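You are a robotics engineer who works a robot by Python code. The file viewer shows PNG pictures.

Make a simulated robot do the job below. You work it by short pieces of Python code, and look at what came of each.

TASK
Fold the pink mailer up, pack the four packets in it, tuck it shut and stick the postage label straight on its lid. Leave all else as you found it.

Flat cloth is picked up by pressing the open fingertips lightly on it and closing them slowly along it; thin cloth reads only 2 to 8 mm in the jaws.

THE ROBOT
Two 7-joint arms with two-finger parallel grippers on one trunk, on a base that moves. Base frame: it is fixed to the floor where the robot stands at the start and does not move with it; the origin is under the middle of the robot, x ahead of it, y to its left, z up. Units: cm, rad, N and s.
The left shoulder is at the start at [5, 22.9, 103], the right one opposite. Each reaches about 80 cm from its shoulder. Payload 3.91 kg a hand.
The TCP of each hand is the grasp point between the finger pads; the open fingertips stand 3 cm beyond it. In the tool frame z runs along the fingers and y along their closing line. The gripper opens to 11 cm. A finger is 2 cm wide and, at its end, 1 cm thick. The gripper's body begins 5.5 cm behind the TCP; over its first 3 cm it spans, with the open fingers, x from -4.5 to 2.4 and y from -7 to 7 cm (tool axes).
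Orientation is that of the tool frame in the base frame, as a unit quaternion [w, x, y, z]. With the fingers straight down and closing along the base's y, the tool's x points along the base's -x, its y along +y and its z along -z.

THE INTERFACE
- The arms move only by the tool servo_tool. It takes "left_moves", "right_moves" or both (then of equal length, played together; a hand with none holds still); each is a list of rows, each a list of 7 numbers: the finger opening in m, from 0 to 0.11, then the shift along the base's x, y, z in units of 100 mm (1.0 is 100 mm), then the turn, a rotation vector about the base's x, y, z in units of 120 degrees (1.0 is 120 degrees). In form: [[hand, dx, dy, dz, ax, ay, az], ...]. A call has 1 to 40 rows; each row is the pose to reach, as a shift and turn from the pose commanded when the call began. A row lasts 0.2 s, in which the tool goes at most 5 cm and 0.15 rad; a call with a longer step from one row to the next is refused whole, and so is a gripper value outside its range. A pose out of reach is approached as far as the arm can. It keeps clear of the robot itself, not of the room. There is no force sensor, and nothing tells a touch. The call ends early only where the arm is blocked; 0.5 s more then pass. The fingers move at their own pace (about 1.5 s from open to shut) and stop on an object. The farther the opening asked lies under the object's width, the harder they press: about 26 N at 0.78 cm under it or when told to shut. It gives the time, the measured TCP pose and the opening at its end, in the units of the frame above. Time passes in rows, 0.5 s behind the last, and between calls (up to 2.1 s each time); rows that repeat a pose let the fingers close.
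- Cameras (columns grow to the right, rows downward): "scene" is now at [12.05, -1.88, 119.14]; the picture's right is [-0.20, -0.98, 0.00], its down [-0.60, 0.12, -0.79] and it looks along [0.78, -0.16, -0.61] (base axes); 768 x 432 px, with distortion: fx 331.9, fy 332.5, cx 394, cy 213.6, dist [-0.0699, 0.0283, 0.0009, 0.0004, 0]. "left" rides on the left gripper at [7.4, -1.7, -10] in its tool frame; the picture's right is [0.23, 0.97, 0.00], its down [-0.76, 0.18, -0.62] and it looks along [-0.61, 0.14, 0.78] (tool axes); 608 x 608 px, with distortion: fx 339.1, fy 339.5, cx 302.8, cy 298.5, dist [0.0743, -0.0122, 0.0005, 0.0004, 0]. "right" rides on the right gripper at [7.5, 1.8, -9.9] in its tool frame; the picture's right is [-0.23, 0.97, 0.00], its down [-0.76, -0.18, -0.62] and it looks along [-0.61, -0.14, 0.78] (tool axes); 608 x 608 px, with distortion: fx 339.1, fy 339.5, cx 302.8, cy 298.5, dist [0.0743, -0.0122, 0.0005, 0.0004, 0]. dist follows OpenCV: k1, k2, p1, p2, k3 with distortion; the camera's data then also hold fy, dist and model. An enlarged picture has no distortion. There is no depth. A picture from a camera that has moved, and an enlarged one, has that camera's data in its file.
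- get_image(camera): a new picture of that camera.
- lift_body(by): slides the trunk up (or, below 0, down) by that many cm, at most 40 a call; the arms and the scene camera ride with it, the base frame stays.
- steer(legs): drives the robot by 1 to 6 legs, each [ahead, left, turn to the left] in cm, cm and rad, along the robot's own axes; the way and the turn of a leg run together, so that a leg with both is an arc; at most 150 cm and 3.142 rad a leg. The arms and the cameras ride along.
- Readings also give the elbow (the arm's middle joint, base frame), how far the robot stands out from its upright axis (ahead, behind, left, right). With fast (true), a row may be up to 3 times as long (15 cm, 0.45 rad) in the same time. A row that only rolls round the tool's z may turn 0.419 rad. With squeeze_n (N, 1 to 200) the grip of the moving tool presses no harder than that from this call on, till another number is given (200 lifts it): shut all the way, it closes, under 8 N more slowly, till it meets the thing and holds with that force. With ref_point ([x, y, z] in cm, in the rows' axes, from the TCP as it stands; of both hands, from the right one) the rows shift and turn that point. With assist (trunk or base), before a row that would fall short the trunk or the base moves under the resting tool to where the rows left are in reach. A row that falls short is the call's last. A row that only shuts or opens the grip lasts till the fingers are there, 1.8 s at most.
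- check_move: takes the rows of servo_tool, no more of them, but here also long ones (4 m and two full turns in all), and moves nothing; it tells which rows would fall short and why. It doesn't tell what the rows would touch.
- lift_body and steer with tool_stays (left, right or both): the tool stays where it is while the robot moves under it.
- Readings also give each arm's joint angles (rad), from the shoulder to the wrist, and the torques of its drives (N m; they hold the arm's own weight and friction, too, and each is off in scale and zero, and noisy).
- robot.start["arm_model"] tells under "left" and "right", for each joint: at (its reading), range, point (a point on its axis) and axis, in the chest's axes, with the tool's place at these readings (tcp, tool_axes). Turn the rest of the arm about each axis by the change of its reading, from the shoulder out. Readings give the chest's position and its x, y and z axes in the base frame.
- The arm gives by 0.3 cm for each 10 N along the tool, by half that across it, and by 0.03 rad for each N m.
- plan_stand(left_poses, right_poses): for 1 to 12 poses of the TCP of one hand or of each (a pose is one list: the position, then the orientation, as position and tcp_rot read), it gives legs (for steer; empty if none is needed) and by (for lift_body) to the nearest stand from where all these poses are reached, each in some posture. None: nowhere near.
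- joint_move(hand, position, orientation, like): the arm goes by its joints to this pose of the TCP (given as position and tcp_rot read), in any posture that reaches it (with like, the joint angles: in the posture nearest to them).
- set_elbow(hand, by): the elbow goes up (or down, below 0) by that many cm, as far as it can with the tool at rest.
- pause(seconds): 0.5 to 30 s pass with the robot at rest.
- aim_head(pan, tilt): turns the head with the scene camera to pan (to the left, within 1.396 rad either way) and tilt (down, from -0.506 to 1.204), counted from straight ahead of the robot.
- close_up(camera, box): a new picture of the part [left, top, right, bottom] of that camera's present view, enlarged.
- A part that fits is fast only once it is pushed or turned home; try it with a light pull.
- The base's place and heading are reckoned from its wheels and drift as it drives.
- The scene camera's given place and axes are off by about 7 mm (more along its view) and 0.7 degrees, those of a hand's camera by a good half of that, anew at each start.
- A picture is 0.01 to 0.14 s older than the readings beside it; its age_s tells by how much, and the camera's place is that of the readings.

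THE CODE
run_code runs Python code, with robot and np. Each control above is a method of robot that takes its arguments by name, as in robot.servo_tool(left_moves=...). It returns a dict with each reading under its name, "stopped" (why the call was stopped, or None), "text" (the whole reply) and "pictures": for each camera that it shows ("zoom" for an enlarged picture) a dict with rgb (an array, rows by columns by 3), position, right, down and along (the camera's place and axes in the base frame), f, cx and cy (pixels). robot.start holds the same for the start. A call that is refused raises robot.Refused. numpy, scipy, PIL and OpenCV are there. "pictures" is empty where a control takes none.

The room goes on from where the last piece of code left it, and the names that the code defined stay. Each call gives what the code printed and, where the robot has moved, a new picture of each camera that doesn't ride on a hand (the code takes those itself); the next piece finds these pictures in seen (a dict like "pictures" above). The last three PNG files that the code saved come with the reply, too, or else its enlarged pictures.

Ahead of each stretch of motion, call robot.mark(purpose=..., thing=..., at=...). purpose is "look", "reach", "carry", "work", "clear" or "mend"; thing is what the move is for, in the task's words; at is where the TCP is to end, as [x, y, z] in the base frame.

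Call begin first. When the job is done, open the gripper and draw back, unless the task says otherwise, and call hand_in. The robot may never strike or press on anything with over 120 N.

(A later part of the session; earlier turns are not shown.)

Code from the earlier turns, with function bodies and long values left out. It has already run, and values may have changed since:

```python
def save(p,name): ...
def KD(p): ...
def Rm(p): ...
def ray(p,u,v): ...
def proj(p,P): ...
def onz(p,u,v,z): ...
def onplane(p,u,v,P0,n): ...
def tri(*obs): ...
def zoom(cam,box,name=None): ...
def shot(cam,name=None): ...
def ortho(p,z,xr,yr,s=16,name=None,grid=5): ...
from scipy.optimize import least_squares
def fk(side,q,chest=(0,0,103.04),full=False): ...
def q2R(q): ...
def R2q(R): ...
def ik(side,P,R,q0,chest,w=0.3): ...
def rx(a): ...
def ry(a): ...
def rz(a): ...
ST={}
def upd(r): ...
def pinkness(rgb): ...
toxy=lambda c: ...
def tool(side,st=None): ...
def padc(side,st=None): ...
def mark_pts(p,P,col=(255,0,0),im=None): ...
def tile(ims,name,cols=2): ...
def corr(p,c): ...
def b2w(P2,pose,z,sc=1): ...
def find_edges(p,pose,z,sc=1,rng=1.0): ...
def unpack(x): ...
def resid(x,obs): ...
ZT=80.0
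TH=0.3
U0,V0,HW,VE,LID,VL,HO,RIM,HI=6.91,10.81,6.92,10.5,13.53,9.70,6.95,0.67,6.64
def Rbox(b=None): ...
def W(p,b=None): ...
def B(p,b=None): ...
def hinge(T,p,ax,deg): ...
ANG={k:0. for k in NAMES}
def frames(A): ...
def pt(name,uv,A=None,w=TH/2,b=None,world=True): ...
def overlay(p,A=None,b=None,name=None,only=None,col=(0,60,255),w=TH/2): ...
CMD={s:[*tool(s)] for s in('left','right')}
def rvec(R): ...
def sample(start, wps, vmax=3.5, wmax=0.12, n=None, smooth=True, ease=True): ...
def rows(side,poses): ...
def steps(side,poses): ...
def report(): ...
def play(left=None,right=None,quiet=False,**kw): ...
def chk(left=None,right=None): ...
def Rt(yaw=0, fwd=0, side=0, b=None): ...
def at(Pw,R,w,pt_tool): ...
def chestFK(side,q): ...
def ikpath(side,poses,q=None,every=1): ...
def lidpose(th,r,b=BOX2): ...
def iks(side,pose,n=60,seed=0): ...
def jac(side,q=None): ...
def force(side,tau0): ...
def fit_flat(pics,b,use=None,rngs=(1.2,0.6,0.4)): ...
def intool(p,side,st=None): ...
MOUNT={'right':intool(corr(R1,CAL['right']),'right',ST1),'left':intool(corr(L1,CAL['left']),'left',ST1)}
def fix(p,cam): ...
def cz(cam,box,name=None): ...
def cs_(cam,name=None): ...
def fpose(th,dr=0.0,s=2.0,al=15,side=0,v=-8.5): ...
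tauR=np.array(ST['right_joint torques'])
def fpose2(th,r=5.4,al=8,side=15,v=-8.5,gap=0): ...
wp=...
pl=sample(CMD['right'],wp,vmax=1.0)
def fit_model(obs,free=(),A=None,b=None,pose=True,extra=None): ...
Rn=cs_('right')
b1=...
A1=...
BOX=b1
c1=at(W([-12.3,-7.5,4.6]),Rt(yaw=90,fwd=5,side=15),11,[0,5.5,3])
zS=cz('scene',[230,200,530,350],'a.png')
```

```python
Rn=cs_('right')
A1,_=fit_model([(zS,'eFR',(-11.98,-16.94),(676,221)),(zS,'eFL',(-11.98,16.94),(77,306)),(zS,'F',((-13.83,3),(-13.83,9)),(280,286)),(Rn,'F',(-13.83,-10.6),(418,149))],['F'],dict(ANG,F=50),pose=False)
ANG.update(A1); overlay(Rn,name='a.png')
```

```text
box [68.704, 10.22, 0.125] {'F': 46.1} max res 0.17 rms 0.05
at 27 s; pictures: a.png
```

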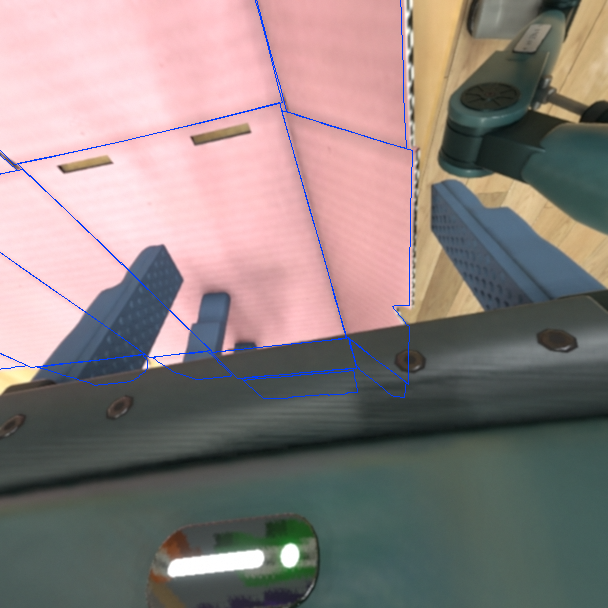

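```python
def TB(b=None,beta=0,roll=0,lift=0):
    b=BOX if b is None else b; M=np.eye(4); M[:3,:3]=Rbox(b); M[:3,3]=[b[0],b[1],ZT+lift]
    M=hinge(M,(0,V0 if roll<0 else -V0),(1,0,0),roll); return hinge(M,(-U0,0),(0,-1,0),beta)
def pinchF(th,T,v=5.5,r=3.5,sig=20,w=0,cam=1,back=0):
    # pinch on the front wall; sig>0: hand leans to the left; cam=+1: camera to the right
    M=T@hinge(np.eye(4),(-U0,0),(0,1,0),th); s=np.radians(sig)
    z=np.array([np.cos(s),-np.sin(s),0]); x=cam*np.array([-np.sin(s),-np.cos(s),0]); R=M[:3,:3]@np.c_[x,np.cross(z,x),z]
    return at((M@[-U0-r,v,TH/2+0.05,1])[:3],R,w,[0,0,3+back])
def pinchE(th,T,v=-13.7,r=4.4,sig=45,w=0,back=0,off=0):
    M=T@hinge(np.eye(4),(U0,0),(0,-1,0),th); s=np.radians(sig)
    z=np.array([-np.cos(s),np.sin(s),0]); x=np.array([-np.sin(s),-np.cos(s),0]); R=M[:3,:3]@np.c_[x,np.cross(z,x),z]
    return at((M@[U0+r,v,TH/2+0.05+off,1])[:3],R,w,[0,0,3+back])
b2=np.array([67.5,11.0,-0.22])
Lw=[(CMD['left'][0]+[0,0,7],CMD['left'][1],5),pinchF(46,TB(),w=4,back=6),pinchF(46,TB(),w=4),pinchF(90,TB()),pinchF(90,TB(b2)),pinchF(120,TB(b2)),pinchF(147,TB(b2)),pinchF(90,TB(b2)),pinchF(40,TB(b2))]
pl=sample(CMD['left'],Lw); print(len(pl)); ikpath('left',pl,every=5)
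Rw_=[(CMD['right'][0]+[0,-3,6],CMD['right'][1],5),pinchE(-7,TB(b2,38),w=5,back=8),pinchE(-7,TB(b2,38),w=5),pinchE(30,TB(b2,20)),pinchE(90,TB(b2)),pinchE(120,TB(b2)),pinchE(146,TB(b2))]
pr=sample(CMD['right'],Rw_); print(len(pr)); ikpath('right',pr,every=3)
for p in Rw_[1:]: print('R tcp',p[0],'wrist',p[0]-19*p[1][:,2])
for p in Lw[1:]: print('L tcp',p[0],'wrist',p[0]-19*p[1][:,2])
chk(right=Rw_)
Ln=cz('scene',[270,150,390,260],'a.png')
P,R,w=tool('left'); mark_pts(Ln,[P+R@np.array([a,b,c]) for a in(2.4,) for b in(-7,-6,-5,5,6,7) for c in(-5.5,-8.5)]+[P+R@MOUNT['left'][0]]).save('a.png')
```

```text
59
0 [ 1.51  0.47 -1.73  1.61 -1.63  1.39 -1.93] err 0.00 0.000 elbow [ 57.  43. 109.]
5 [ 1.58  0.53 -1.67  1.69 -1.58  1.41 -1.81] err 0.00 0.000 elbow [ 57.  44. 111.]
10 [ 1.54  0.69 -1.64  1.97 -1.74  1.25 -1.35] err 0.00 0.000 elbow [ 54.  49. 110.]
15 [ 1.41  0.84 -1.62  2.4  -2.19  1.23 -0.58] err 0.00 0.000 elbow [ 51.  53. 107.]
20 [ 1.41  0.58 -1.95  2.51 -2.79  1.52  0.44] err 4.79 0.041 elbow [ 56.  46. 106.]
25 [ 2.17  0.29 -2.57  2.34 -2.53  0.61  1.05] err 0.00 0.000 elbow [ 55.  39. 127.]
30 [ 1.95  0.67 -2.27  1.97 -1.15  0.78 -0.76] err 0.00 0.000 elbow [ 53.  49. 119.]
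35 [ 1.59  0.31 -2.13  1.09 -0.61  1.6  -1.07] err 0.00 0.000 elbow [ 59.  38. 111.]
40 [ 1.66  0.41 -2.12  1.31 -0.71  1.4  -1.03] err 0.00 0.000 elbow [ 58.  41. 113.]
45 [ 1.91  0.68 -2.22  1.95 -1.16  0.83 -0.76] err 0.00 0.000 elbow [ 53.  49. 118.]
50 [ 1.9   0.85 -2.28  2.3  -2.07  0.65 -0.17] err 0.00 0.000 elbow [ 50.  53. 117.]
55 [ 1.59  1.01 -2.19  2.47 -2.86  0.82  0.12] err 0.00 0.000 elbow [ 47.  56. 110.]
58 [-0.04  0.87 -0.61  2.5  -2.86  0.97 -0.81] err 0.00 0.000 elbow [30. 55. 90.]
37
0 [ 1.48  0.68 -1.57  2.    1.51 -1.28 -0.41] err 0.00 0.000 elbow [ 51. -33. 109.]
3 [ 1.55  0.75 -1.51  2.02  1.63 -1.35 -0.46] err 0.00 0.000 elbow [ 50. -35. 111.]
6 [ 1.51  0.81 -1.46  1.88  1.83 -1.38 -0.55] err 0.00 0.000 elbow [ 49. -36. 110.]
9 [ 1.45  0.79 -1.42  1.56  2.06 -1.49 -0.68] err 0.00 0.000 elbow [ 49. -36. 109.]
12 [ 1.41  0.63 -1.39  1.02  2.28 -1.73 -0.77] err 0.00 0.000 elbow [ 52. -32. 107.]
15 [ 1.46  0.36 -1.83  0.32  2.86 -2.01 -0.83] err 0.10 0.002 elbow [ 56. -24. 107.]
18 [ 1.48  0.57 -1.83  0.97  2.78 -1.5  -0.84] err 0.00 0.000 elbow [ 53. -30. 108.]
21 [ 1.53  0.73 -1.85  1.32  2.54 -1.08 -1.  ] err 0.00 0.000 elbow [ 50. -34. 110.]
24 [ 1.58  0.88 -1.93  1.7   2.23 -0.65 -1.  ] err 0.00 0.000 elbow [ 47. -38. 111.]
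27 [ 1.71  0.94 -2.16  1.96  1.62 -0.27 -0.63] err 0.00 0.000 elbow [ 45. -39. 113.]
30 [ 1.32  1.06 -1.79  2.11  0.7  -0.38 -0.12] err 0.00 0.000 elbow [ 42. -41. 106.]
33 [ 1.02  1.08 -1.58  2.17  0.2  -0.44  0.04] err 0.00 0.000 elbow [ 40. -41. 102.]
36 [ 0.78  1.07 -1.43  2.17 -0.19 -0.47  0.15] err 0.00 0.000 elbow [ 38. -41.  99.]
R tcp [ 76.86 -13.1   94.97] wrist [ 85.17 -28.73 101.89]
R tcp [73.36 -6.52 92.06] wrist [ 81.67 -22.15  98.98]
R tcp [74.03 -6.67 89.9 ] wrist [ 79.53 -21.67 100.2 ]
R tcp [70.74 -5.94 86.67] wrist [ 67.81 -19.05 100.11]
R tcp [67.57 -5.23 85.77] wrist [ 58.08 -16.87  97.41]
R tcp [65.49 -4.76 83.76] wrist [ 51.69 -15.44  91.27]
L tcp [52.57 16.83 88.79] wrist [ 39.45  21.73 101.63]
L tcp [56.71 15.29 84.73] wrist [43.59 20.18 97.57]
L tcp [61.08 15.84 86.47] wrist [ 60.27  22.28 104.32]
L tcp [62.23 18.87 86.47] wrist [ 63.65  25.21 104.32]
L tcp [65.31 18.18 85.6 ] wrist [ 75.44  22.57 101.06]
L tcp [67.38 17.71 83.55] wrist [83.41 20.79 93.27]
L tcp [62.23 18.87 86.47] wrist [ 63.65  25.21 104.32]
L tcp [57.49 19.93 84.25] wrist [45.56 29.25 95.73]
every row is in reach
at 27 s; pictures: scene, a.png
```

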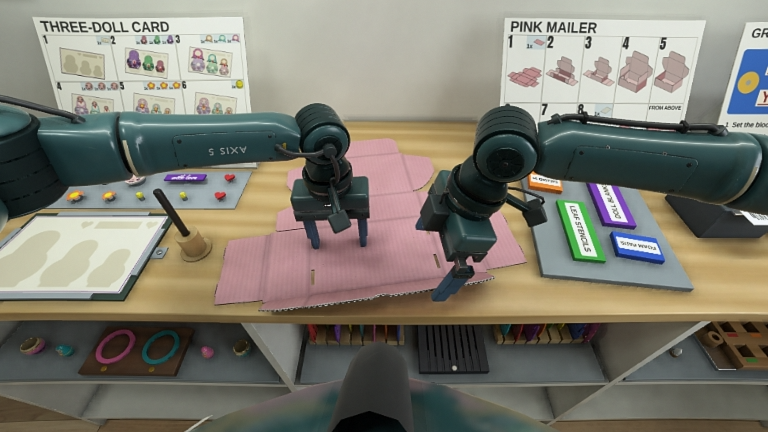

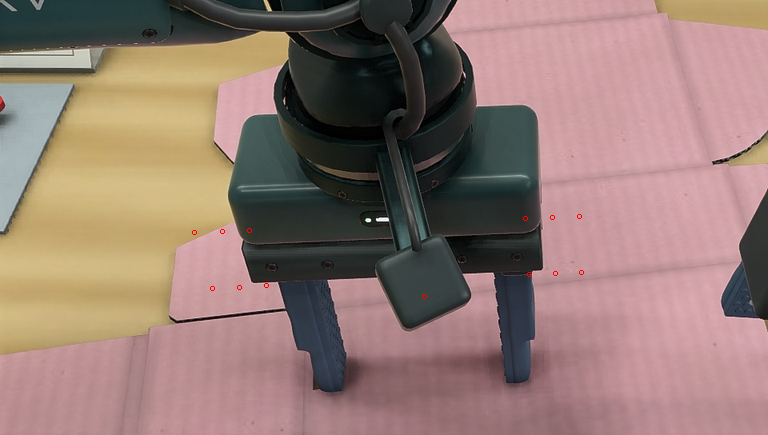

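```python
T0=TB()
def Lfront(th,T,w,dz=0,du=0,**k):
    p=pinchF(th,T,w=w,**k); return (p[0]+T[:3,:3]@[du,0,dz],p[1],w)
Lw=[(CMD['left'][0]+[0,0,5],CMD['left'][1],7),Lfront(78,T0,9,dz=5.5,du=-1.5,sig=15),Lfront(66,T0,9,dz=1.5,du=-1.0,sig=15),Lfront(54,T0,6,sig=15)]
Rw_=[(CMD['right'][0]+Rbox()@[-0.8,-1,3.5],CMD['right'][1],11),(CMD['right'][0]+Rbox()@[2,-9,8],CMD['right'][1],5),pinchE(-7,TB(b2,38),w=5,back=8)]
pl=sample(CMD['left'],Lw,wmax=0.125); pr=sample(CMD['right'],Rw_,wmax=0.125); print(len(pl),len(pr),steps('left',pl),steps('right',pr))
n=max(len(pl),len(pr)); chk(left=pl,right=pr)
q=ikpath('left',pl,every=4)
chk(left=Lw+[pinchF(90,T0,sig=15),pinchF(90,TB(b2),sig=15),pinchF(147,TB(b2),sig=15),pinchF(90,TB(b2),sig=15),pinchF(40,TB(b2),sig=15)],right=Rw_)
for p in pl[::3]: print(B(np.array([p[0]+p[1]@[0,s*p[2]/2,3] for s in(-1,1)])).ravel())
```

```text
21 17 (np.float64(2.4732766900355796), np.float64(0.1565625748992501)) (np.float64(3.5326847759895883), np.float64(0.15277389871007138))
every row is in reach
0 [ 1.51  0.47 -1.73  1.61 -1.63  1.39 -1.93] err 0.00 0.000 elbow [ 57.  43. 109.]
4 [ 1.57  0.51 -1.68  1.66 -1.57  1.42 -1.73] err 0.00 0.000 elbow [ 57.  44. 111.]
8 [ 1.58  0.62 -1.64  1.88 -1.59  1.35 -1.11] err 0.00 0.000 elbow [ 55.  47. 111.]
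12 [ 1.57  0.72 -1.61  2.19 -1.75  1.31 -0.27] err 0.00 0.000 elbow [ 54.  50. 111.]
16 [ 1.48  0.7  -1.68  2.39 -2.15  1.36  0.31] err 0.00 0.000 elbow [ 54.  49. 109.]
20 [ 1.35  0.62 -1.87  2.45 -2.69  1.51  0.46] err 0.00 0.000 elbow [ 55.  47. 105.]
left hand would fall short: row 9 (row 9: joint 4, 5 at its end (1 is at the shoulder); short by 0.8 cm and 0.122 rad; the last pose is in reach with the trunk moved by 5.0 cm; with assist the robot looks for a place from which the rows are in reach)
[1.92 2.18 1.6  2.65 9.14 1.6 ]
[ 2.16  1.1   5.26  2.19 10.1   5.06]
[ 2.08  1.22  7.2  -0.77  9.71  6.36]
[ 0.05  2.22  8.93 -6.08  8.63  7.42]
[ -2.94   3.99   9.84 -11.23   6.95   7.98]
[ -4.8    5.5    9.88 -13.52   5.5    7.65]
[ -6.54   5.5    5.34 -11.79   5.5    2.44]
at 27 s; pictures: scene
```

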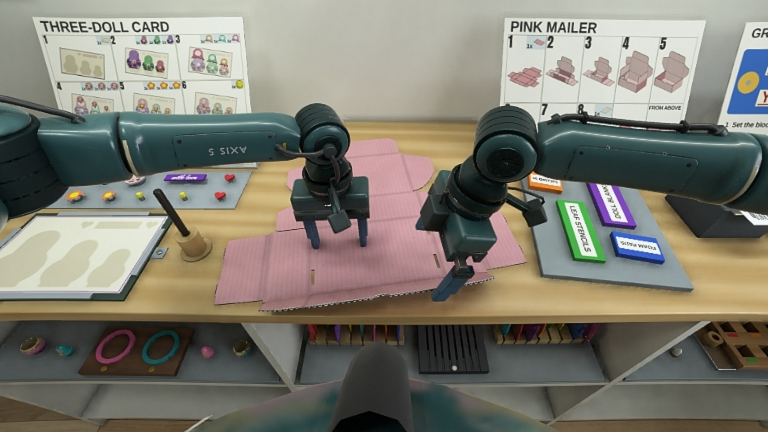

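```python
b2=np.array([68.3,11.0,-0.24])
Lw=[(CMD['left'][0]+[0,0,5],CMD['left'][1],8),Lfront(78,T0,8,dz=5.5,du=-1.8,sig=15),Lfront(66,T0,8,dz=1.5,du=-1.6,sig=15),Lfront(53,T0,8,sig=15)]
Rw_=[(CMD['right'][0]+Rbox()@[-0.8,-1,3.5],CMD['right'][1],11),(CMD['right'][0]+Rbox()@[2,-9,8],CMD['right'][1],5),pinchE(-7,TB(b2,36),w=5,back=8)]
pl=sample(CMD['left'],Lw,wmax=0.115); pr=sample(CMD['right'],Rw_,wmax=0.115); print(steps('left',pl),steps('right',pr))
e=np.array([-11.72,5.15]); print('near tip to wall edge',[round(float(np.linalg.norm(B(p[0]+p[1]@[0,4,3])[[0,2]]-e)),1) for p in pl],[round(float(np.linalg.norm(B(p[0]+p[1]@[0,-4,3])[[0,2]]-e)),1) for p in pl])
robot.mark(purpose='reach',thing='pink mailer (pinch the front wall)',at=Lw[-1][0].tolist())
play(left=pl,right=pr,quiet=True)
overlay(cs_('left'),name='a.png')
play(left=[(Lw[-1][0],Lw[-1][1],0)])
overlay(cs_('left'),dict(ANG,F=53),name='b.png')
```

```text
(np.float64(2.2638679225003364), np.float64(0.1431754430546748)) (np.float64(3.479009037445534), np.float64(0.1437136585904135))
near tip to wall edge [14.9, 14.5, 14.4, 14.0, 13.5, 12.8, 11.8, 10.7, 9.3, 7.8, 6.3, 4.9, 3.8, 3.1, 3.0, 3.2, 3.5, 2.1, 2.4, 3.1, 3.8, 4.3, 4.6] [14.1, 13.7, 13.6, 13.9, 14.0, 14.0, 14.0, 13.7, 13.3, 12.7, 12.0, 11.2, 10.4, 9.6, 8.9, 8.3, 7.8, 6.7, 5.7, 5.6, 5.6, 5.7, 5.9]
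left P [57.84 15.22 91.97] err [0.56 0.11 6.68] rot err [-0.06  0.42 -0.  ] w 0.0 
   q [1.567, 0.716, -1.614, 2.335, -1.876, 1.33, 0.225] tau [10.05, -0.38, 5.77, -0.87, -0.25, -0.26, -0.08]
right P [ 77.03 -13.1   94.56] err [-0.64  0.3   0.34] rot err [-0.04 -0.09  0.04] w 4.99 
   q [1.456, 0.351, -1.754, 0.309, 2.738, -2.007, -0.873] tau [17.1, 0.14, 2.64, -1.36, 0.74, -0.35, 0.04]
t 32.4 chest [22.75, 9.07, 111.06] stopped None
at 32 s; pictures: scene, a.png, b.png
```

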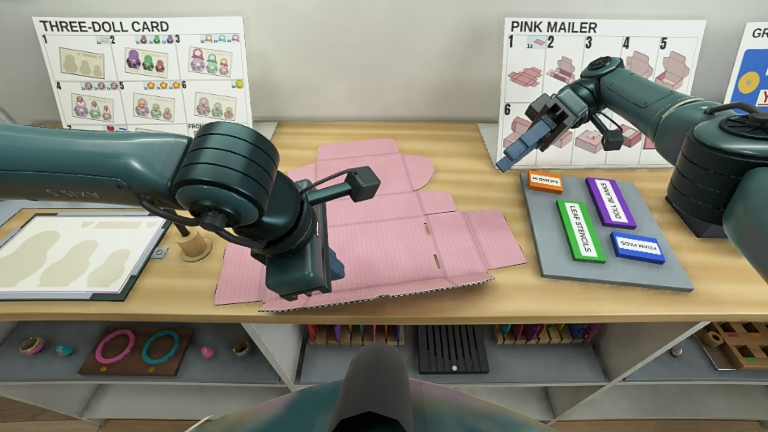

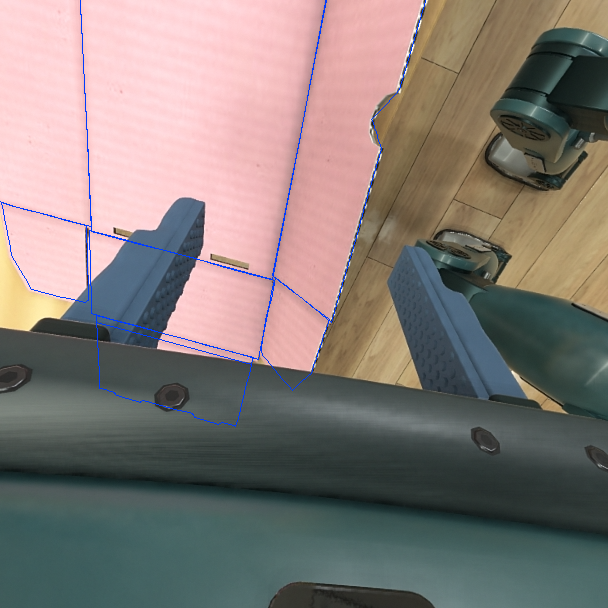

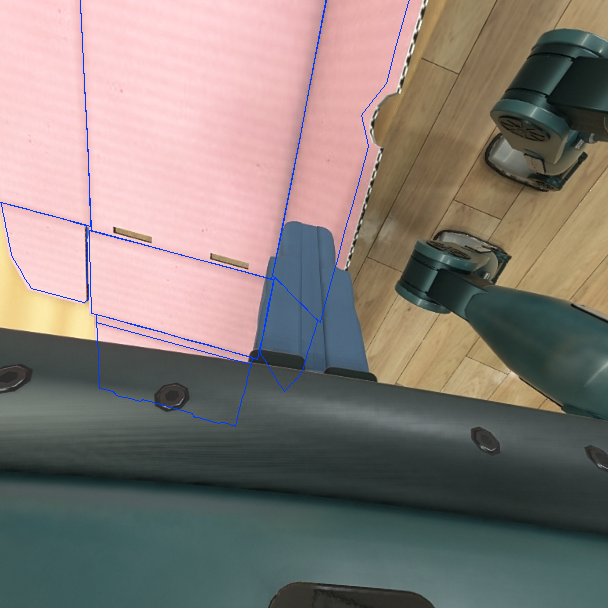

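```python
print([k for k in ST])
def sync(s):
    P,R,w=tool(s); CMD[s]=[P,R,CMD[s][2]]
for s in('left','right'): sync(s)
class Short(Exception): pass
def play(left=None,right=None,quiet=False,force_=False,**kw):
    n=max(len(left or []),len(right or [])); ps={}
    for s,p in(('left',left),('right',right)):
        if p: ps[s]=list(p)+[p[-1]]*(n-len(p))
    for i in range(0,n,40):
        a={s+'_moves':rows(s,p[i:i+40]) for s,p in ps.items()}
        if not force_:
            t=robot.check_move(**a)['text']
            if 'every row is in reach' not in t: raise Short('not played: '+t)
        t0=ST['t']; r=upd(robot.servo_tool(**a,**kw)); m=min(i+39,n-1)
        far=any(np.linalg.norm(tool(s)[0]-p[m][0])>1.6 or np.linalg.norm(rvec(tool(s)[1]@p[m][1].T))>0.08 for s,p in ps.items())
        if r['stopped'] or far or 'short' in r['text']:
            for s in ps: CMD[s][2]=ps[s][m][2]; sync(s)
            raise Short(str(r['stopped'])+'\n'+r['text'])
        for s,p in ps.items(): CMD[s]=list(p[m])
    if not quiet: report()
    return r
for bb,be in(([68.3,10.6,-0.40],36),([68.3,10.6,-0.40],42),([67.3,10.6,-0.34],40),([68.0,10.6,-0.5],38)):
    bb=np.array(bb); print(bb,be)
    for bk in(6,0):
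        p=pinchE(-7,TB(bb,be),w=5,back=bk); ikpath('right',[p],q=[1.45,0.6,-1.6,1.0,2.4,-1.7,-0.8])
    ikpath('left',[pinchF(48,TB(bb),sig=15),pinchF(38,TB(bb),sig=15)],q=[1.5,0.7,-1.7,2.3,-2.4,1.2,0.1])
    ikpath('left',[pinchF(147,TB(bb),sig=15)],q=[1.59,0.31,-2.13,1.09,-0.61,1.6,-1.07])
```

```text
['stopped', 't', 'left_position', 'left_tcp_rot', 'left_width', 'left_joint angles', 'left_joint torques', 'left_elbow', 'right_position', 'right_tcp_rot', 'right_width', 'right_joint angles', 'right_joint torques', 'right_elbow', 'trunk travel left (down, up)', 'robot x, y, heading', 'stands out', 'chest position', 'chest axes', 'head pan, tilt', "left joints allow a turn about the tool's z of", "right joints allow a turn about the tool's z of", 'right hand out of reach, approached as far as the arm can']
[68.3 10.6 -0.4] 36
0 [ 1.34  0.75 -1.52  1.01  2.69 -1.6  -0.58] err 0.00 0.000 elbow [ 49. -35. 106.]
0 [ 1.3   0.75 -1.54  1.18  2.68 -1.42 -0.55] err 0.00 0.000 elbow [ 49. -35. 105.]
0 [ 1.39  1.11 -1.93  2.4  -2.68  0.75 -0.29] err 0.00 0.000 elbow [ 45.  58. 108.]
1 [ 0.42  1.13 -1.05  2.42 -2.86  0.75 -0.6 ] err 0.00 0.000 elbow [37. 59. 98.]
0 [ 1.5  -0.09 -2.57  0.52 -0.34  2.01 -1.39] err 1.16 0.031 elbow [ 59.  27. 107.]
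[68.3 10.6 -0.4] 42
0 [ 1.39  0.84 -1.53  1.2   2.65 -1.49 -0.56] err 0.00 0.000 elbow [ 48. -37. 107.]
0 [ 1.35  0.82 -1.54  1.34  2.63 -1.32 -0.53] err 0.00 0.000 elbow [ 48. -36. 106.]
0 [ 1.39  1.11 -1.93  2.4  -2.68  0.75 -0.29] err 0.00 0.000 elbow [ 45.  58. 108.]
1 [ 0.42  1.13 -1.05  2.42 -2.86  0.75 -0.6 ] err 0.00 0.000 elbow [37. 59. 98.]
0 [ 1.5  -0.09 -2.57  0.52 -0.34  2.01 -1.39] err 1.16 0.031 elbow [ 59.  27. 107.]
[67.3  10.6  -0.34] 40
0 [ 1.38  0.76 -1.52  1.06  2.66 -1.6  -0.6 ] err 0.00 0.000 elbow [ 50. -35. 107.]
0 [ 1.33  0.76 -1.54  1.23  2.64 -1.42 -0.56] err 0.00 0.000 elbow [ 49. -35. 106.]
0 [ 1.34  1.09 -1.92  2.47 -2.78  0.86 -0.17] err 0.00 0.000 elbow [ 45.  58. 107.]
1 [-0.    0.93 -0.64  2.48 -2.86  0.91 -0.84] err 0.00 0.000 elbow [31. 56. 91.]
0 [ 1.49 -0.08 -2.57  0.52 -0.29  2.01 -1.34] err 0.11 0.003 elbow [ 59.  27. 107.]
[68.  10.6 -0.5] 38
0 [ 1.35  0.94 -1.54  1.32  2.7  -1.38 -0.52] err 0.00 0.000 elbow [ 45. -39. 107.]
0 [ 1.3   0.9  -1.55  1.44  2.68 -1.21 -0.5 ] err 0.00 0.000 elbow [ 46. -38. 106.]
0 [ 1.46  1.14 -1.98  2.35 -2.53  0.61 -0.5 ] err 0.00 0.000 elbow [ 44.  59. 109.]
1 [ 0.96  1.23 -1.6   2.37 -2.86  0.54 -0.47] err 0.00 0.000 elbow [ 40.  60. 104.]
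0 [ 1.51 -0.12 -2.57  0.54 -0.4   2.01 -1.45] err 1.66 0.045 elbow [ 59.  26. 107.]
at 32 s; pictures: none, as the robot has not moved
```

```python
T0=TB()
Lw=[Lfront(66,T0,8,dz=1.5,du=-1.6,sig=17),Lfront(53,T0,8,sig=20)]
chk(left=Lw+[pinchF(a,T0,sig=20) for a in(70,90,110,130,147)])
ikpath('left',[pinchF(a,T0,sig=20) for a in(53,70,90,110,130,147)])
robot.mark(purpose='mend',thing='pink mailer (pinch the front wall)',at=Lw[-1][0].tolist())
pl=[(CMD['left'][0],CMD['left'][1],8)]+sample(CMD['left'],Lw,vmax=1.5,wmax=0.1)
play(left=pl,quiet=True)
overlay(cs_('left'),name='a.png'); print(B(padc('left')))
```

```text
every row is in reach
0 [ 1.3   0.7  -1.87  2.48 -2.8   1.42  0.42] err 0.00 0.000 elbow [ 53.  49. 104.]
1 [ 1.39  0.77 -1.72  2.36 -2.29  1.21  0.24] err 0.00 0.000 elbow [ 53.  51. 107.]
2 [ 1.38  0.78 -1.58  2.11 -1.74  1.16 -0.08] err 0.00 0.000 elbow [ 52.  51. 106.]
3 [ 1.31  0.7  -1.49  1.78 -1.34  1.31 -0.34] err 0.00 0.000 elbow [ 53.  49. 105.]
4 [ 1.23  0.57 -1.44  1.4  -1.08  1.54 -0.5 ] err 0.00 0.000 elbow [ 55.  46. 102.]
5 [ 1.17  0.41 -1.43  1.03 -0.92  1.78 -0.59] err 0.00 0.000 elbow [ 56.  41. 100.]
[[ -5.94   4.43   5.51]
 [ -5.53   6.31   4.97]
 [-12.38   4.48   0.7 ]
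 [-11.96   6.36   0.16]]
at 35 s; pictures: scene, a.png
```

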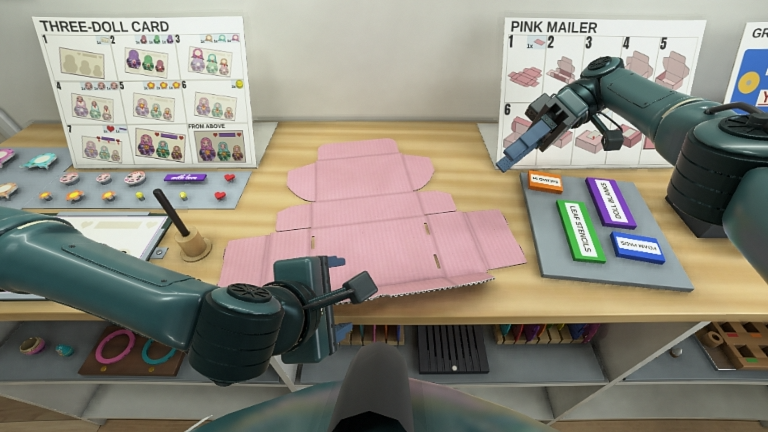

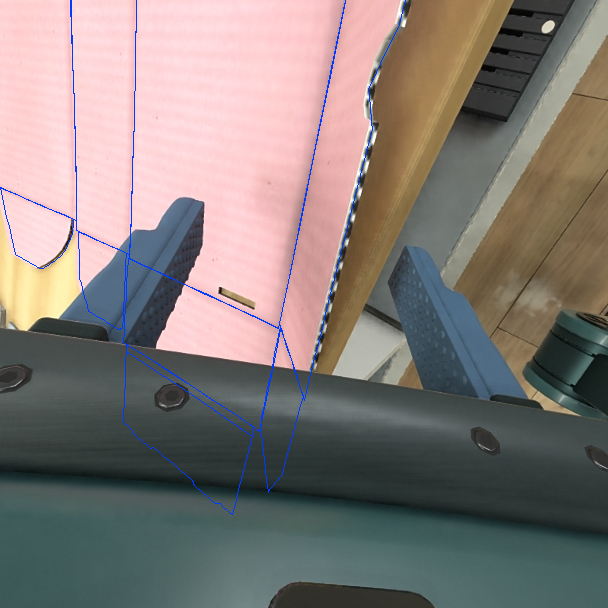

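```python
play(left=[(CMD['left'][0],CMD['left'][1],0)],quiet=True); print('width',ST['left_width'])
robot.mark(purpose='work',thing='pink mailer (overfold the front wall)',at=pinchF(147,T0)[0].tolist())
pl=sample(CMD['left'],[pinchF(a,T0) for a in(65,80,95,110,125,137,147)],wmax=0.115)
play(left=pl)
A=dict(ANG,F=147); overlay(cs_('left'),A,name='a.png',only=['F','eFR','eFL','base','oL','oR']); zS=cz('scene',[200,170,540,340]); overlay(zS,A,name='b.png')
```

```text
width 0.27
left P [66.3  16.35 83.92] err [-0.02 -0.15  0.37] rot err [-0.   -0.01 -0.  ] w 0.4 
   q [1.257, 0.415, -1.588, 1.033, -0.805, 1.71, -0.641] tau [9.99, 0.41, 3.29, -1.91, -0.44, -0.46, 0.01]
right P [ 76.95 -13.29  94.6 ] err [-0.08 -0.19  0.04] rot err [-0. -0. -0.] w 4.99 
   q [1.452, 0.347, -1.754, 0.3, 2.738, -2.009, -0.878] tau [17.27, -0.12, 2.55, -1.35, 0.74, -0.37, 0.06]
t 41.3 chest [22.62, 9.11, 111.11] stopped None
at 42 s; pictures: scene, a.png, b.png
```

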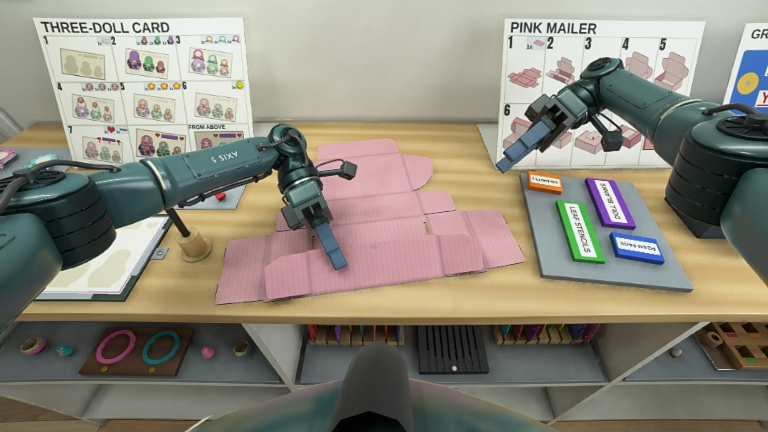

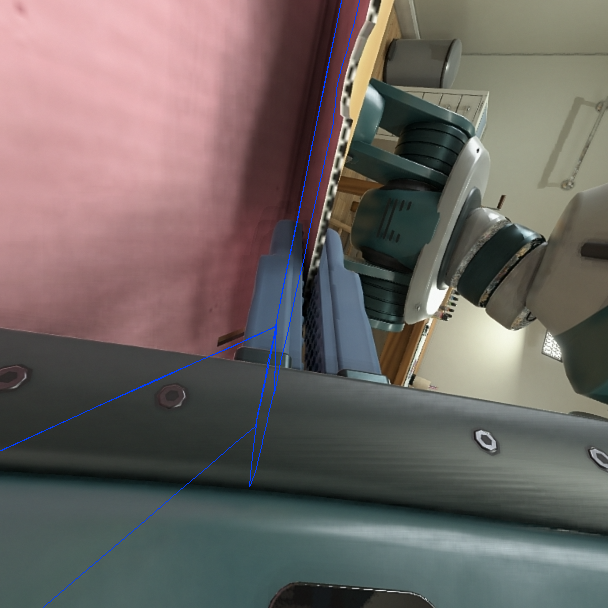

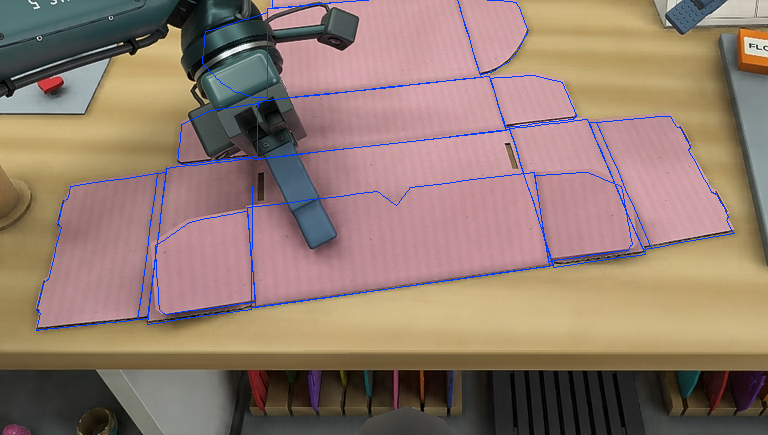

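```python
Ln=cs_('left'); zz=cz('left',[280,0,440,300],'a.png'); save(zS,'b.png')
A1,_=fit_model([(Ln,'F',((-13.83,2),(-13.83,5)),(329,200)),(Ln,'F',(-13.83,1.2),(348,122))],['F'],dict(ANG,F=140),pose=False)
P,R,w=tool('left')
o=onplane(Ln,329,200,P,R[:,0]); print('edge in tool',R.T@(o-P))
```

```text
box [68.704, 10.22, 0.125] {'F': 143.7} max res 0.09 rms 0.03
edge in tool [-0.    1.43  8.54]
at 43 s; pictures: a.png, b.png
```

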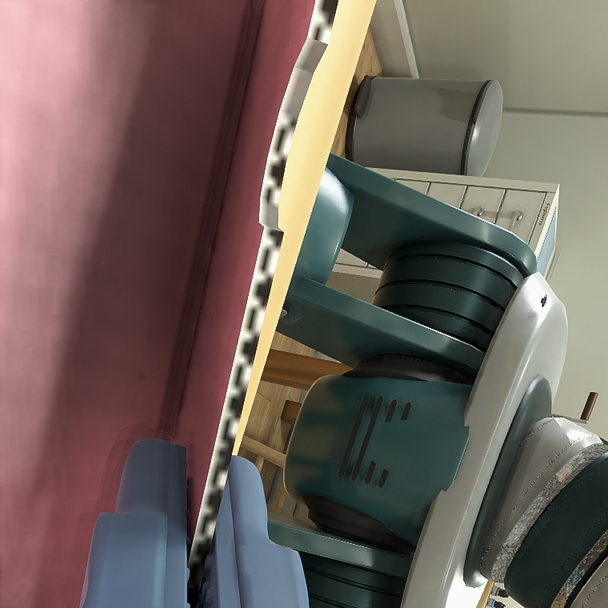

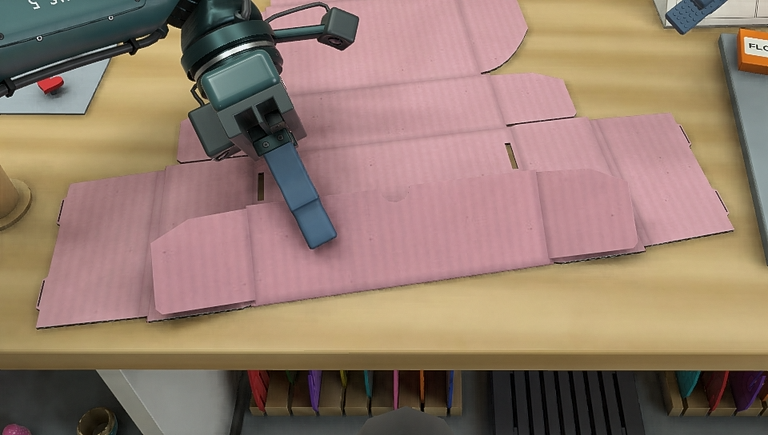

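```python
b1=BOX.copy(); b2=np.array([68.3,10.5,-0.40])
mix=lambda f:b1+(b2-b1)*f
PEN=np.array([70.3,41.2])
print('pen holder clearance',min(np.linalg.norm(W([u,25.36,0],mix(f))[:2]-PEN)-2.5 for f in np.linspace(0,1,21) for u in np.linspace(-6.3,6.3,15)))
Lw=[pinchF(135,T0),pinchF(120,T0),pinchF(105,TB(mix(0.1),lift=0.1)),pinchF(92,TB(mix(0.35),lift=0.25)),pinchF(88,TB(mix(0.7),lift=0.25)),pinchF(82,TB(b2,lift=0.2)),pinchF(65,TB(b2,lift=0.1)),pinchF(45,TB(b2,lift=0.1))]
pl=sample(CMD['left'],Lw,wmax=0.115)
Rwait=pinchE(-7,TB(b2,34),w=5,back=8)
pr=sample(CMD['right'],[Rwait],vmax=1.5); print(len(pl),len(pr),steps('left',pl)); chk(left=pl,right=pr)
robot.mark(purpose='work',thing='pink mailer (turn it and tip its rear up)',at=Lw[-1][0].tolist())
play(left=pl,right=pr)
BOX=b2.copy()
Sx=cs_('scene','a.png'); Rn=cs_('right','b.png')
```

```text
pen holder clearance 2.190794223279106
21 3 (np.float64(1.1193016999993355), np.float64(0.13820703420424366))
every row is in reach
left P [60.39 20.97 84.78] err [-0.    0.04  0.03] rot err [-0.01  0.    0.  ] w 0.25 
   q [1.157, 1.178, -1.714, 2.375, -2.644, 0.618, -0.454] tau [7.57, 0.68, 6.31, 1.92, -0.29, -0.69, 0.0]
right P [ 74.22 -15.55  93.68] err [ 0.12 -0.28  0.23] rot err [-0.  0.  0.] w 4.99 
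   q [1.347, 0.686, -1.525, 0.805, 2.71, -1.744, -0.606] tau [14.93, 0.62, 4.66, -0.23, 0.85, -0.2, 0.02]
t 47.4 chest [22.71, 9.24, 111.13] stopped None
at 47 s; pictures: scene, a.png, b.png
```

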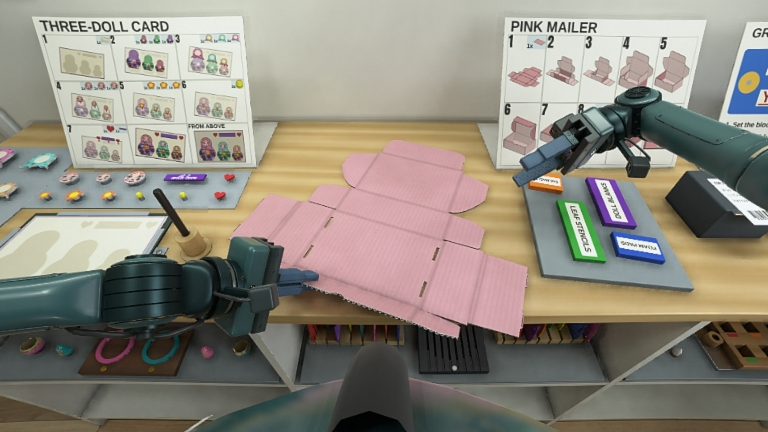

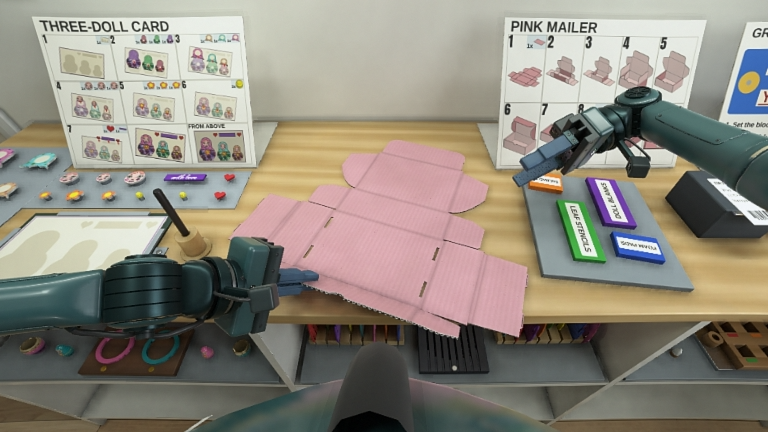

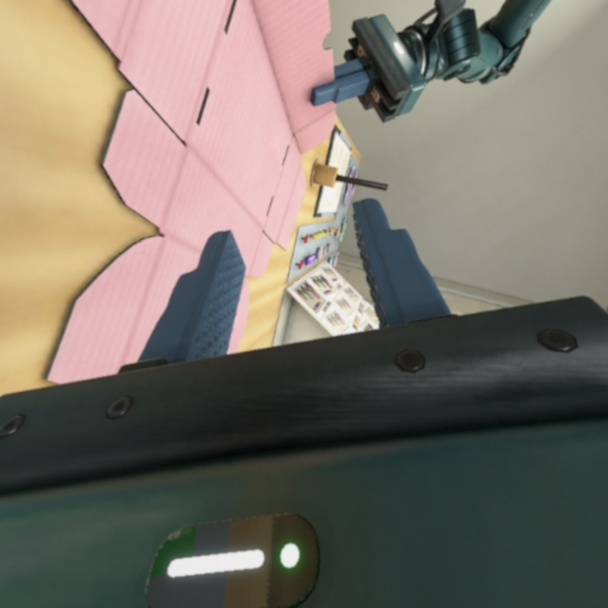

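```python
ANG.update(beta=0.,roll=0.,lift=0.)
def pt(name,uv,A=None,w=TH/2,b=None,world=True):
    A=A or ANG; T=TB(b,A.get('beta',0),A.get('roll',0),A.get('lift',0))@frames(A)[name]; uv=np.atleast_2d(uv)
    return (np.c_[uv,np.full(len(uv),w),np.ones(len(uv))]@T.T)[:,:3]
zA=cz('scene',[225,130,545,345],'a.png'); zR=cz('right',[20,0,420,400],'b.png')
```

```text
at 47 s; pictures: a.png, b.png
```

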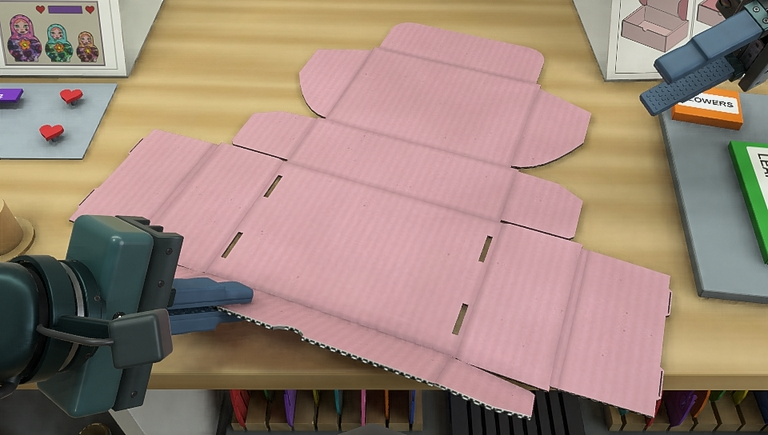

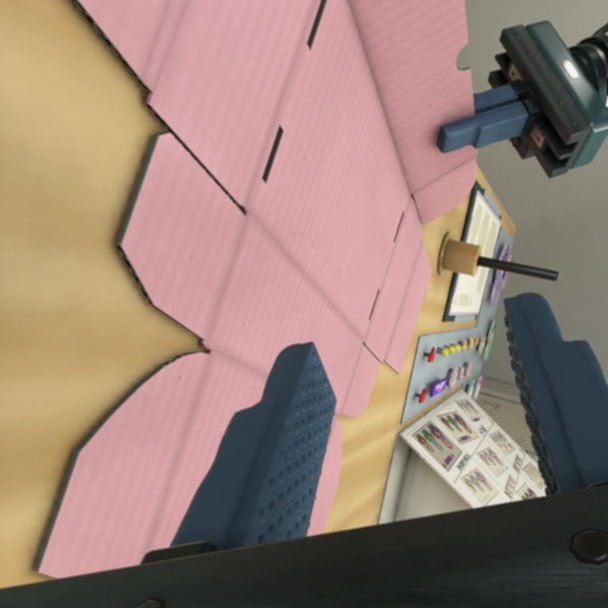

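```python
T_=TH
obs=[(zA,'base',(-3.63,10.17),(232,244),T_),(zA,'base',(3.63,10.17),(273,186),T_),(zA,'base',(-3.63,-10.17),(460,319),T_),(zA,'base',(3.63,-10.17),(486,249),T_),
(zR,'base',(3.63,-10.17),(273,154),T_),(zR,'base',(3.63,10.17),(374,304),T_),(zR,'base',(-3.63,10.17),(399,226),T_),
(zA,'eBR',(11.98,-16.94),(582,200),T_),(zR,'eBR',(11.98,-16.94),(121,246),T_),(zR,'eBR',(13.33,-14.5),(155,305),T_),(zA,'lid',(13.95,-9.7),(512,167),T_),(zA,'lid',(13.95,9.7),(326,118),T_),(zR,'lid',(13.95,-9.7),(210,351),T_),
(zA,'fR',(24.53,-15.68),(591,114),T_),(zR,'fR',(24.53,-15.68),(39,571),T_),(zR,'fR',(19.9,-15.68),(76,453),T_),(zA,'fL',(24.53,15.68),(316,49),T_),(zA,'lid',(27.36,-9.7),(541,86),T_),
(zA,'tuck',((33.67,-6),(33.67,6)),(465,34),T_),(zA,'iR',(6.32,-25.07),(669,276),T_),(zA,'iR',(-6.32,-25.07),(654,415),T_),(zA,'iL',(6.32,25.07),(152,129),T_),(zA,'eFR',(-11.98,-16.94),(531,415)),(zA,'F',(-13.83,1.2),(272,328))]
A1,bb=fit_model(obs,['beta','lift','roll','F','Bk','lid','tuck','oR','oL','eBR','fR'],dict(ANG,F=55,beta=10))
overlay(zA,A1,bb,'a.png',w=TH); overlay(zR,A1,bb,'b.png',w=TH)
print(pt('eBR',[(11.3,-13.7)],A1,b=bb),pt('tuck',[(27.4,0),(33.6,0)],A1,b=bb))
```

```text
box [68.327, 10.467, -0.399] {'beta': -0.3, 'lift': -0.0, 'roll': 0.3, 'F': 43.8, 'Bk': 0.6, 'lid': -0.1, 'tuck': -0.1, 'oR': 1.5, 'oL': 0.2, 'eBR': 1.6, 'fR': -0.0} max res 0.24 rms 0.07
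[[73.42 -6.54 80.16]] [[93.58 -0.17 80.16]
 [99.29 -2.58 80.16]]
at 47 s; pictures: a.png, b.png
```

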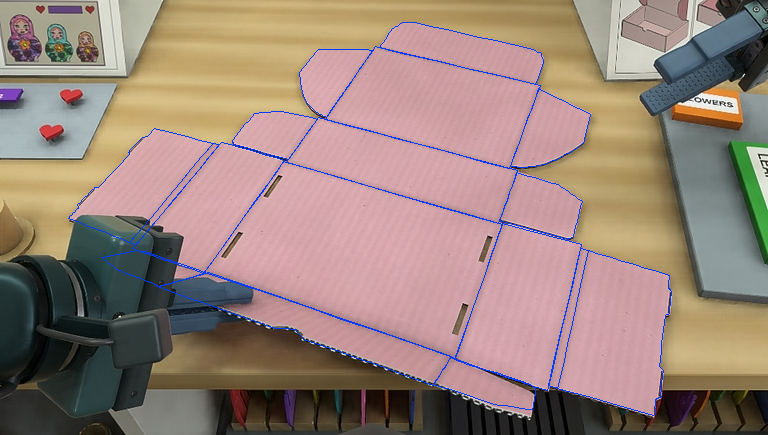

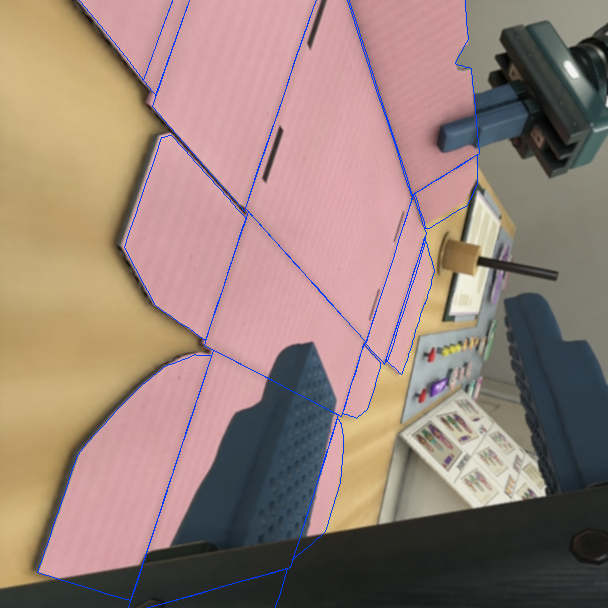

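```python
BOX=np.array([68.32,10.48,-0.399]); ANG.update({k:0. for k in ANG}); ANG['F']=44
T0=TB()
p70=pinchF(72,T0,w=0)
robot.mark(purpose='look',thing='pink mailer (spring-back of the front wall)',at=p70[0].tolist())
play(left=sample(CMD['left'],[p70],wmax=0.115)+[(p70[0],p70[1],6)])
Ln=cs_('left','a.png'); zA=cz('scene',[225,130,545,345],'b.png'); Rn=cs_('right','c.png')
```

```text
left P [62.87 20.07 86.12] err [ 0.14  0.15 -0.06] rot err [-0.    0.01 -0.  ] w 6.04 
   q [1.461, 0.962, -1.726, 2.133, -1.733, 0.935, -0.801] tau [9.99, -0.3, 6.64, 0.55, 0.05, -0.49, -0.01]
right P [ 74.23 -15.54  93.69] err [ 0.13 -0.27  0.24] rot err [-0.  0.  0.] w 4.99 
   q [1.347, 0.686, -1.525, 0.806, 2.71, -1.744, -0.606] tau [15.07, 1.1, 4.87, -0.08, 0.9, -0.21, 0.04]
t 49.4 chest [22.71, 9.24, 111.1] stopped None
at 49 s; pictures: scene, a.png, b.png, c.png
```

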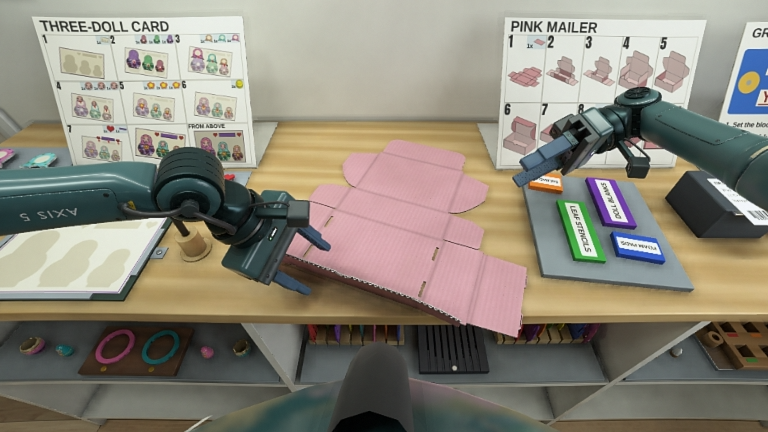

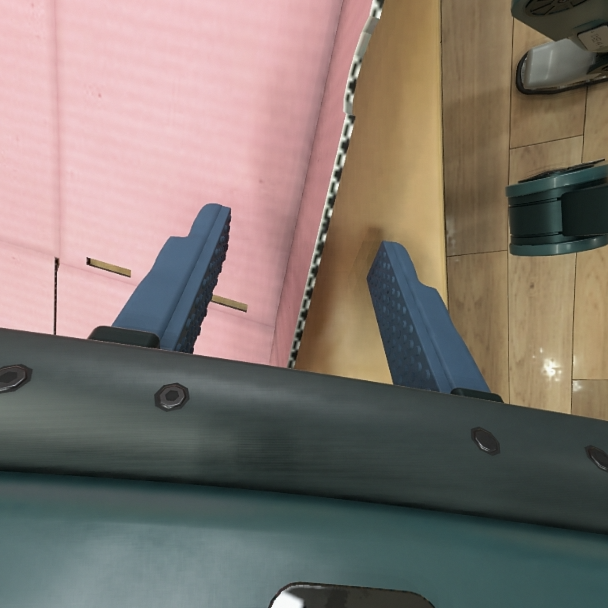

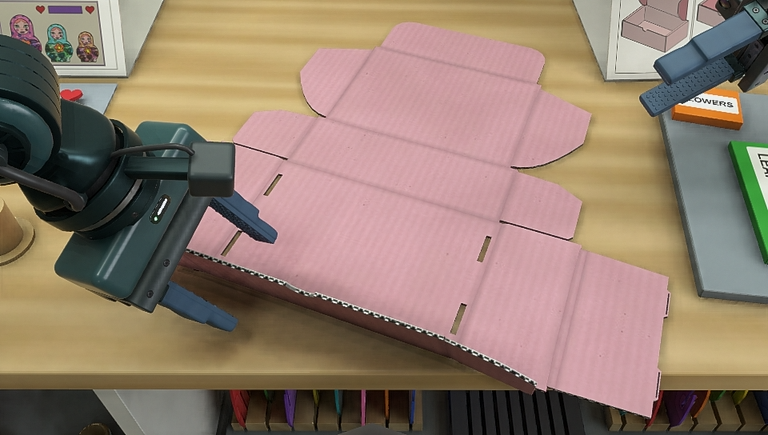

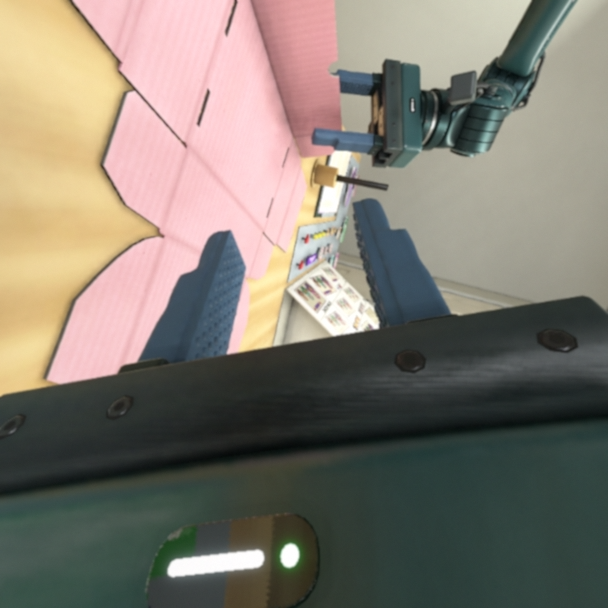

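```python
A1,bb=fit_model([(Ln,'F',((-13.83,2),(-13.83,5)),(331,200)),(Ln,'F',(-13.83,1.2),(349,116)),(zA,'F',((-13.83,-2),(-13.83,-8)),(400,323)),(Ln,'base',(3.63,10.17),(109,268),TH),(zA,'base',(-3.63,-10.17),(458,319),TH),(zA,'base',(3.63,-10.17),(484,249),TH),(zA,'base',(3.63,10.17),(273,185),TH),(zA,'fR',(24.53,-15.68),(591,114),TH)],['F'],dict(ANG,F=70))
```

```text
box [68.482, 10.58, -0.405] {'F': 70.8} max res 0.09 rms 0.03
at 49 s; pictures: none, as the robot has not moved
```

```python
BOX=bb.copy(); ANG['F']=70.8; T0=TB()
pc=pinchF(72,T0,w=0)
b3=BOX+[-1.2,-0.3,0]
Lup=pinchF(56,TB(b3,lift=8.5))
chk(left=[pc,Lup]); ikpath('left',[pc,Lup])
ikpath('right',[pinchE(25,TB(b3,lift=3.5),w=5,back=k) for k in(6,0)])
robot.mark(purpose='work',thing='pink mailer (lift it by the front wall)',at=Lup[0].tolist())
play(left=[(CMD['left'][0],CMD['left'][1],0)],quiet=True)
play(left=sample(CMD['left'],[Lup],vmax=1.5))
zA=cz('scene',[225,110,545,345],'a.png'); Rn=cs_('right','b.png')
```

```text
every row is in reach
0 [ 1.46  0.96 -1.73  2.13 -1.74  0.93 -0.81] err 0.00 0.000 elbow [ 49.  55. 109.]
1 [ 1.53  1.15 -1.63  2.42 -1.92  0.89 -0.67] err 0.00 0.000 elbow [ 44.  59. 110.]
0 [ 1.25  0.58 -1.54  0.63  2.71 -1.77 -0.7 ] err 0.00 0.000 elbow [ 52. -30. 103.]
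1 [ 1.21  0.63 -1.54  0.9   2.71 -1.55 -0.65] err 0.00 0.000 elbow [ 51. -31. 102.]
left P [60.26 20.26 93.81] err [-0.04 -0.12 -0.11] rot err [-0.  0. -0.] w 0.27 
   q [1.552, 1.145, -1.655, 2.419, -1.918, 0.878, -0.663] tau [7.47, -0.07, 6.59, -0.26, -0.45, -0.9, -0.11]
right P [ 74.23 -15.54  93.68] err [ 0.13 -0.27  0.23] rot err [-0.  0.  0.] w 4.99 
   q [1.347, 0.686, -1.525, 0.806, 2.71, -1.744, -0.604] tau [15.28, 1.41, 4.86, 0.08, 0.89, -0.2, 0.04]
t 52.5 chest [22.72, 9.24, 111.08] stopped None
at 52 s; pictures: scene, a.png, b.png
```

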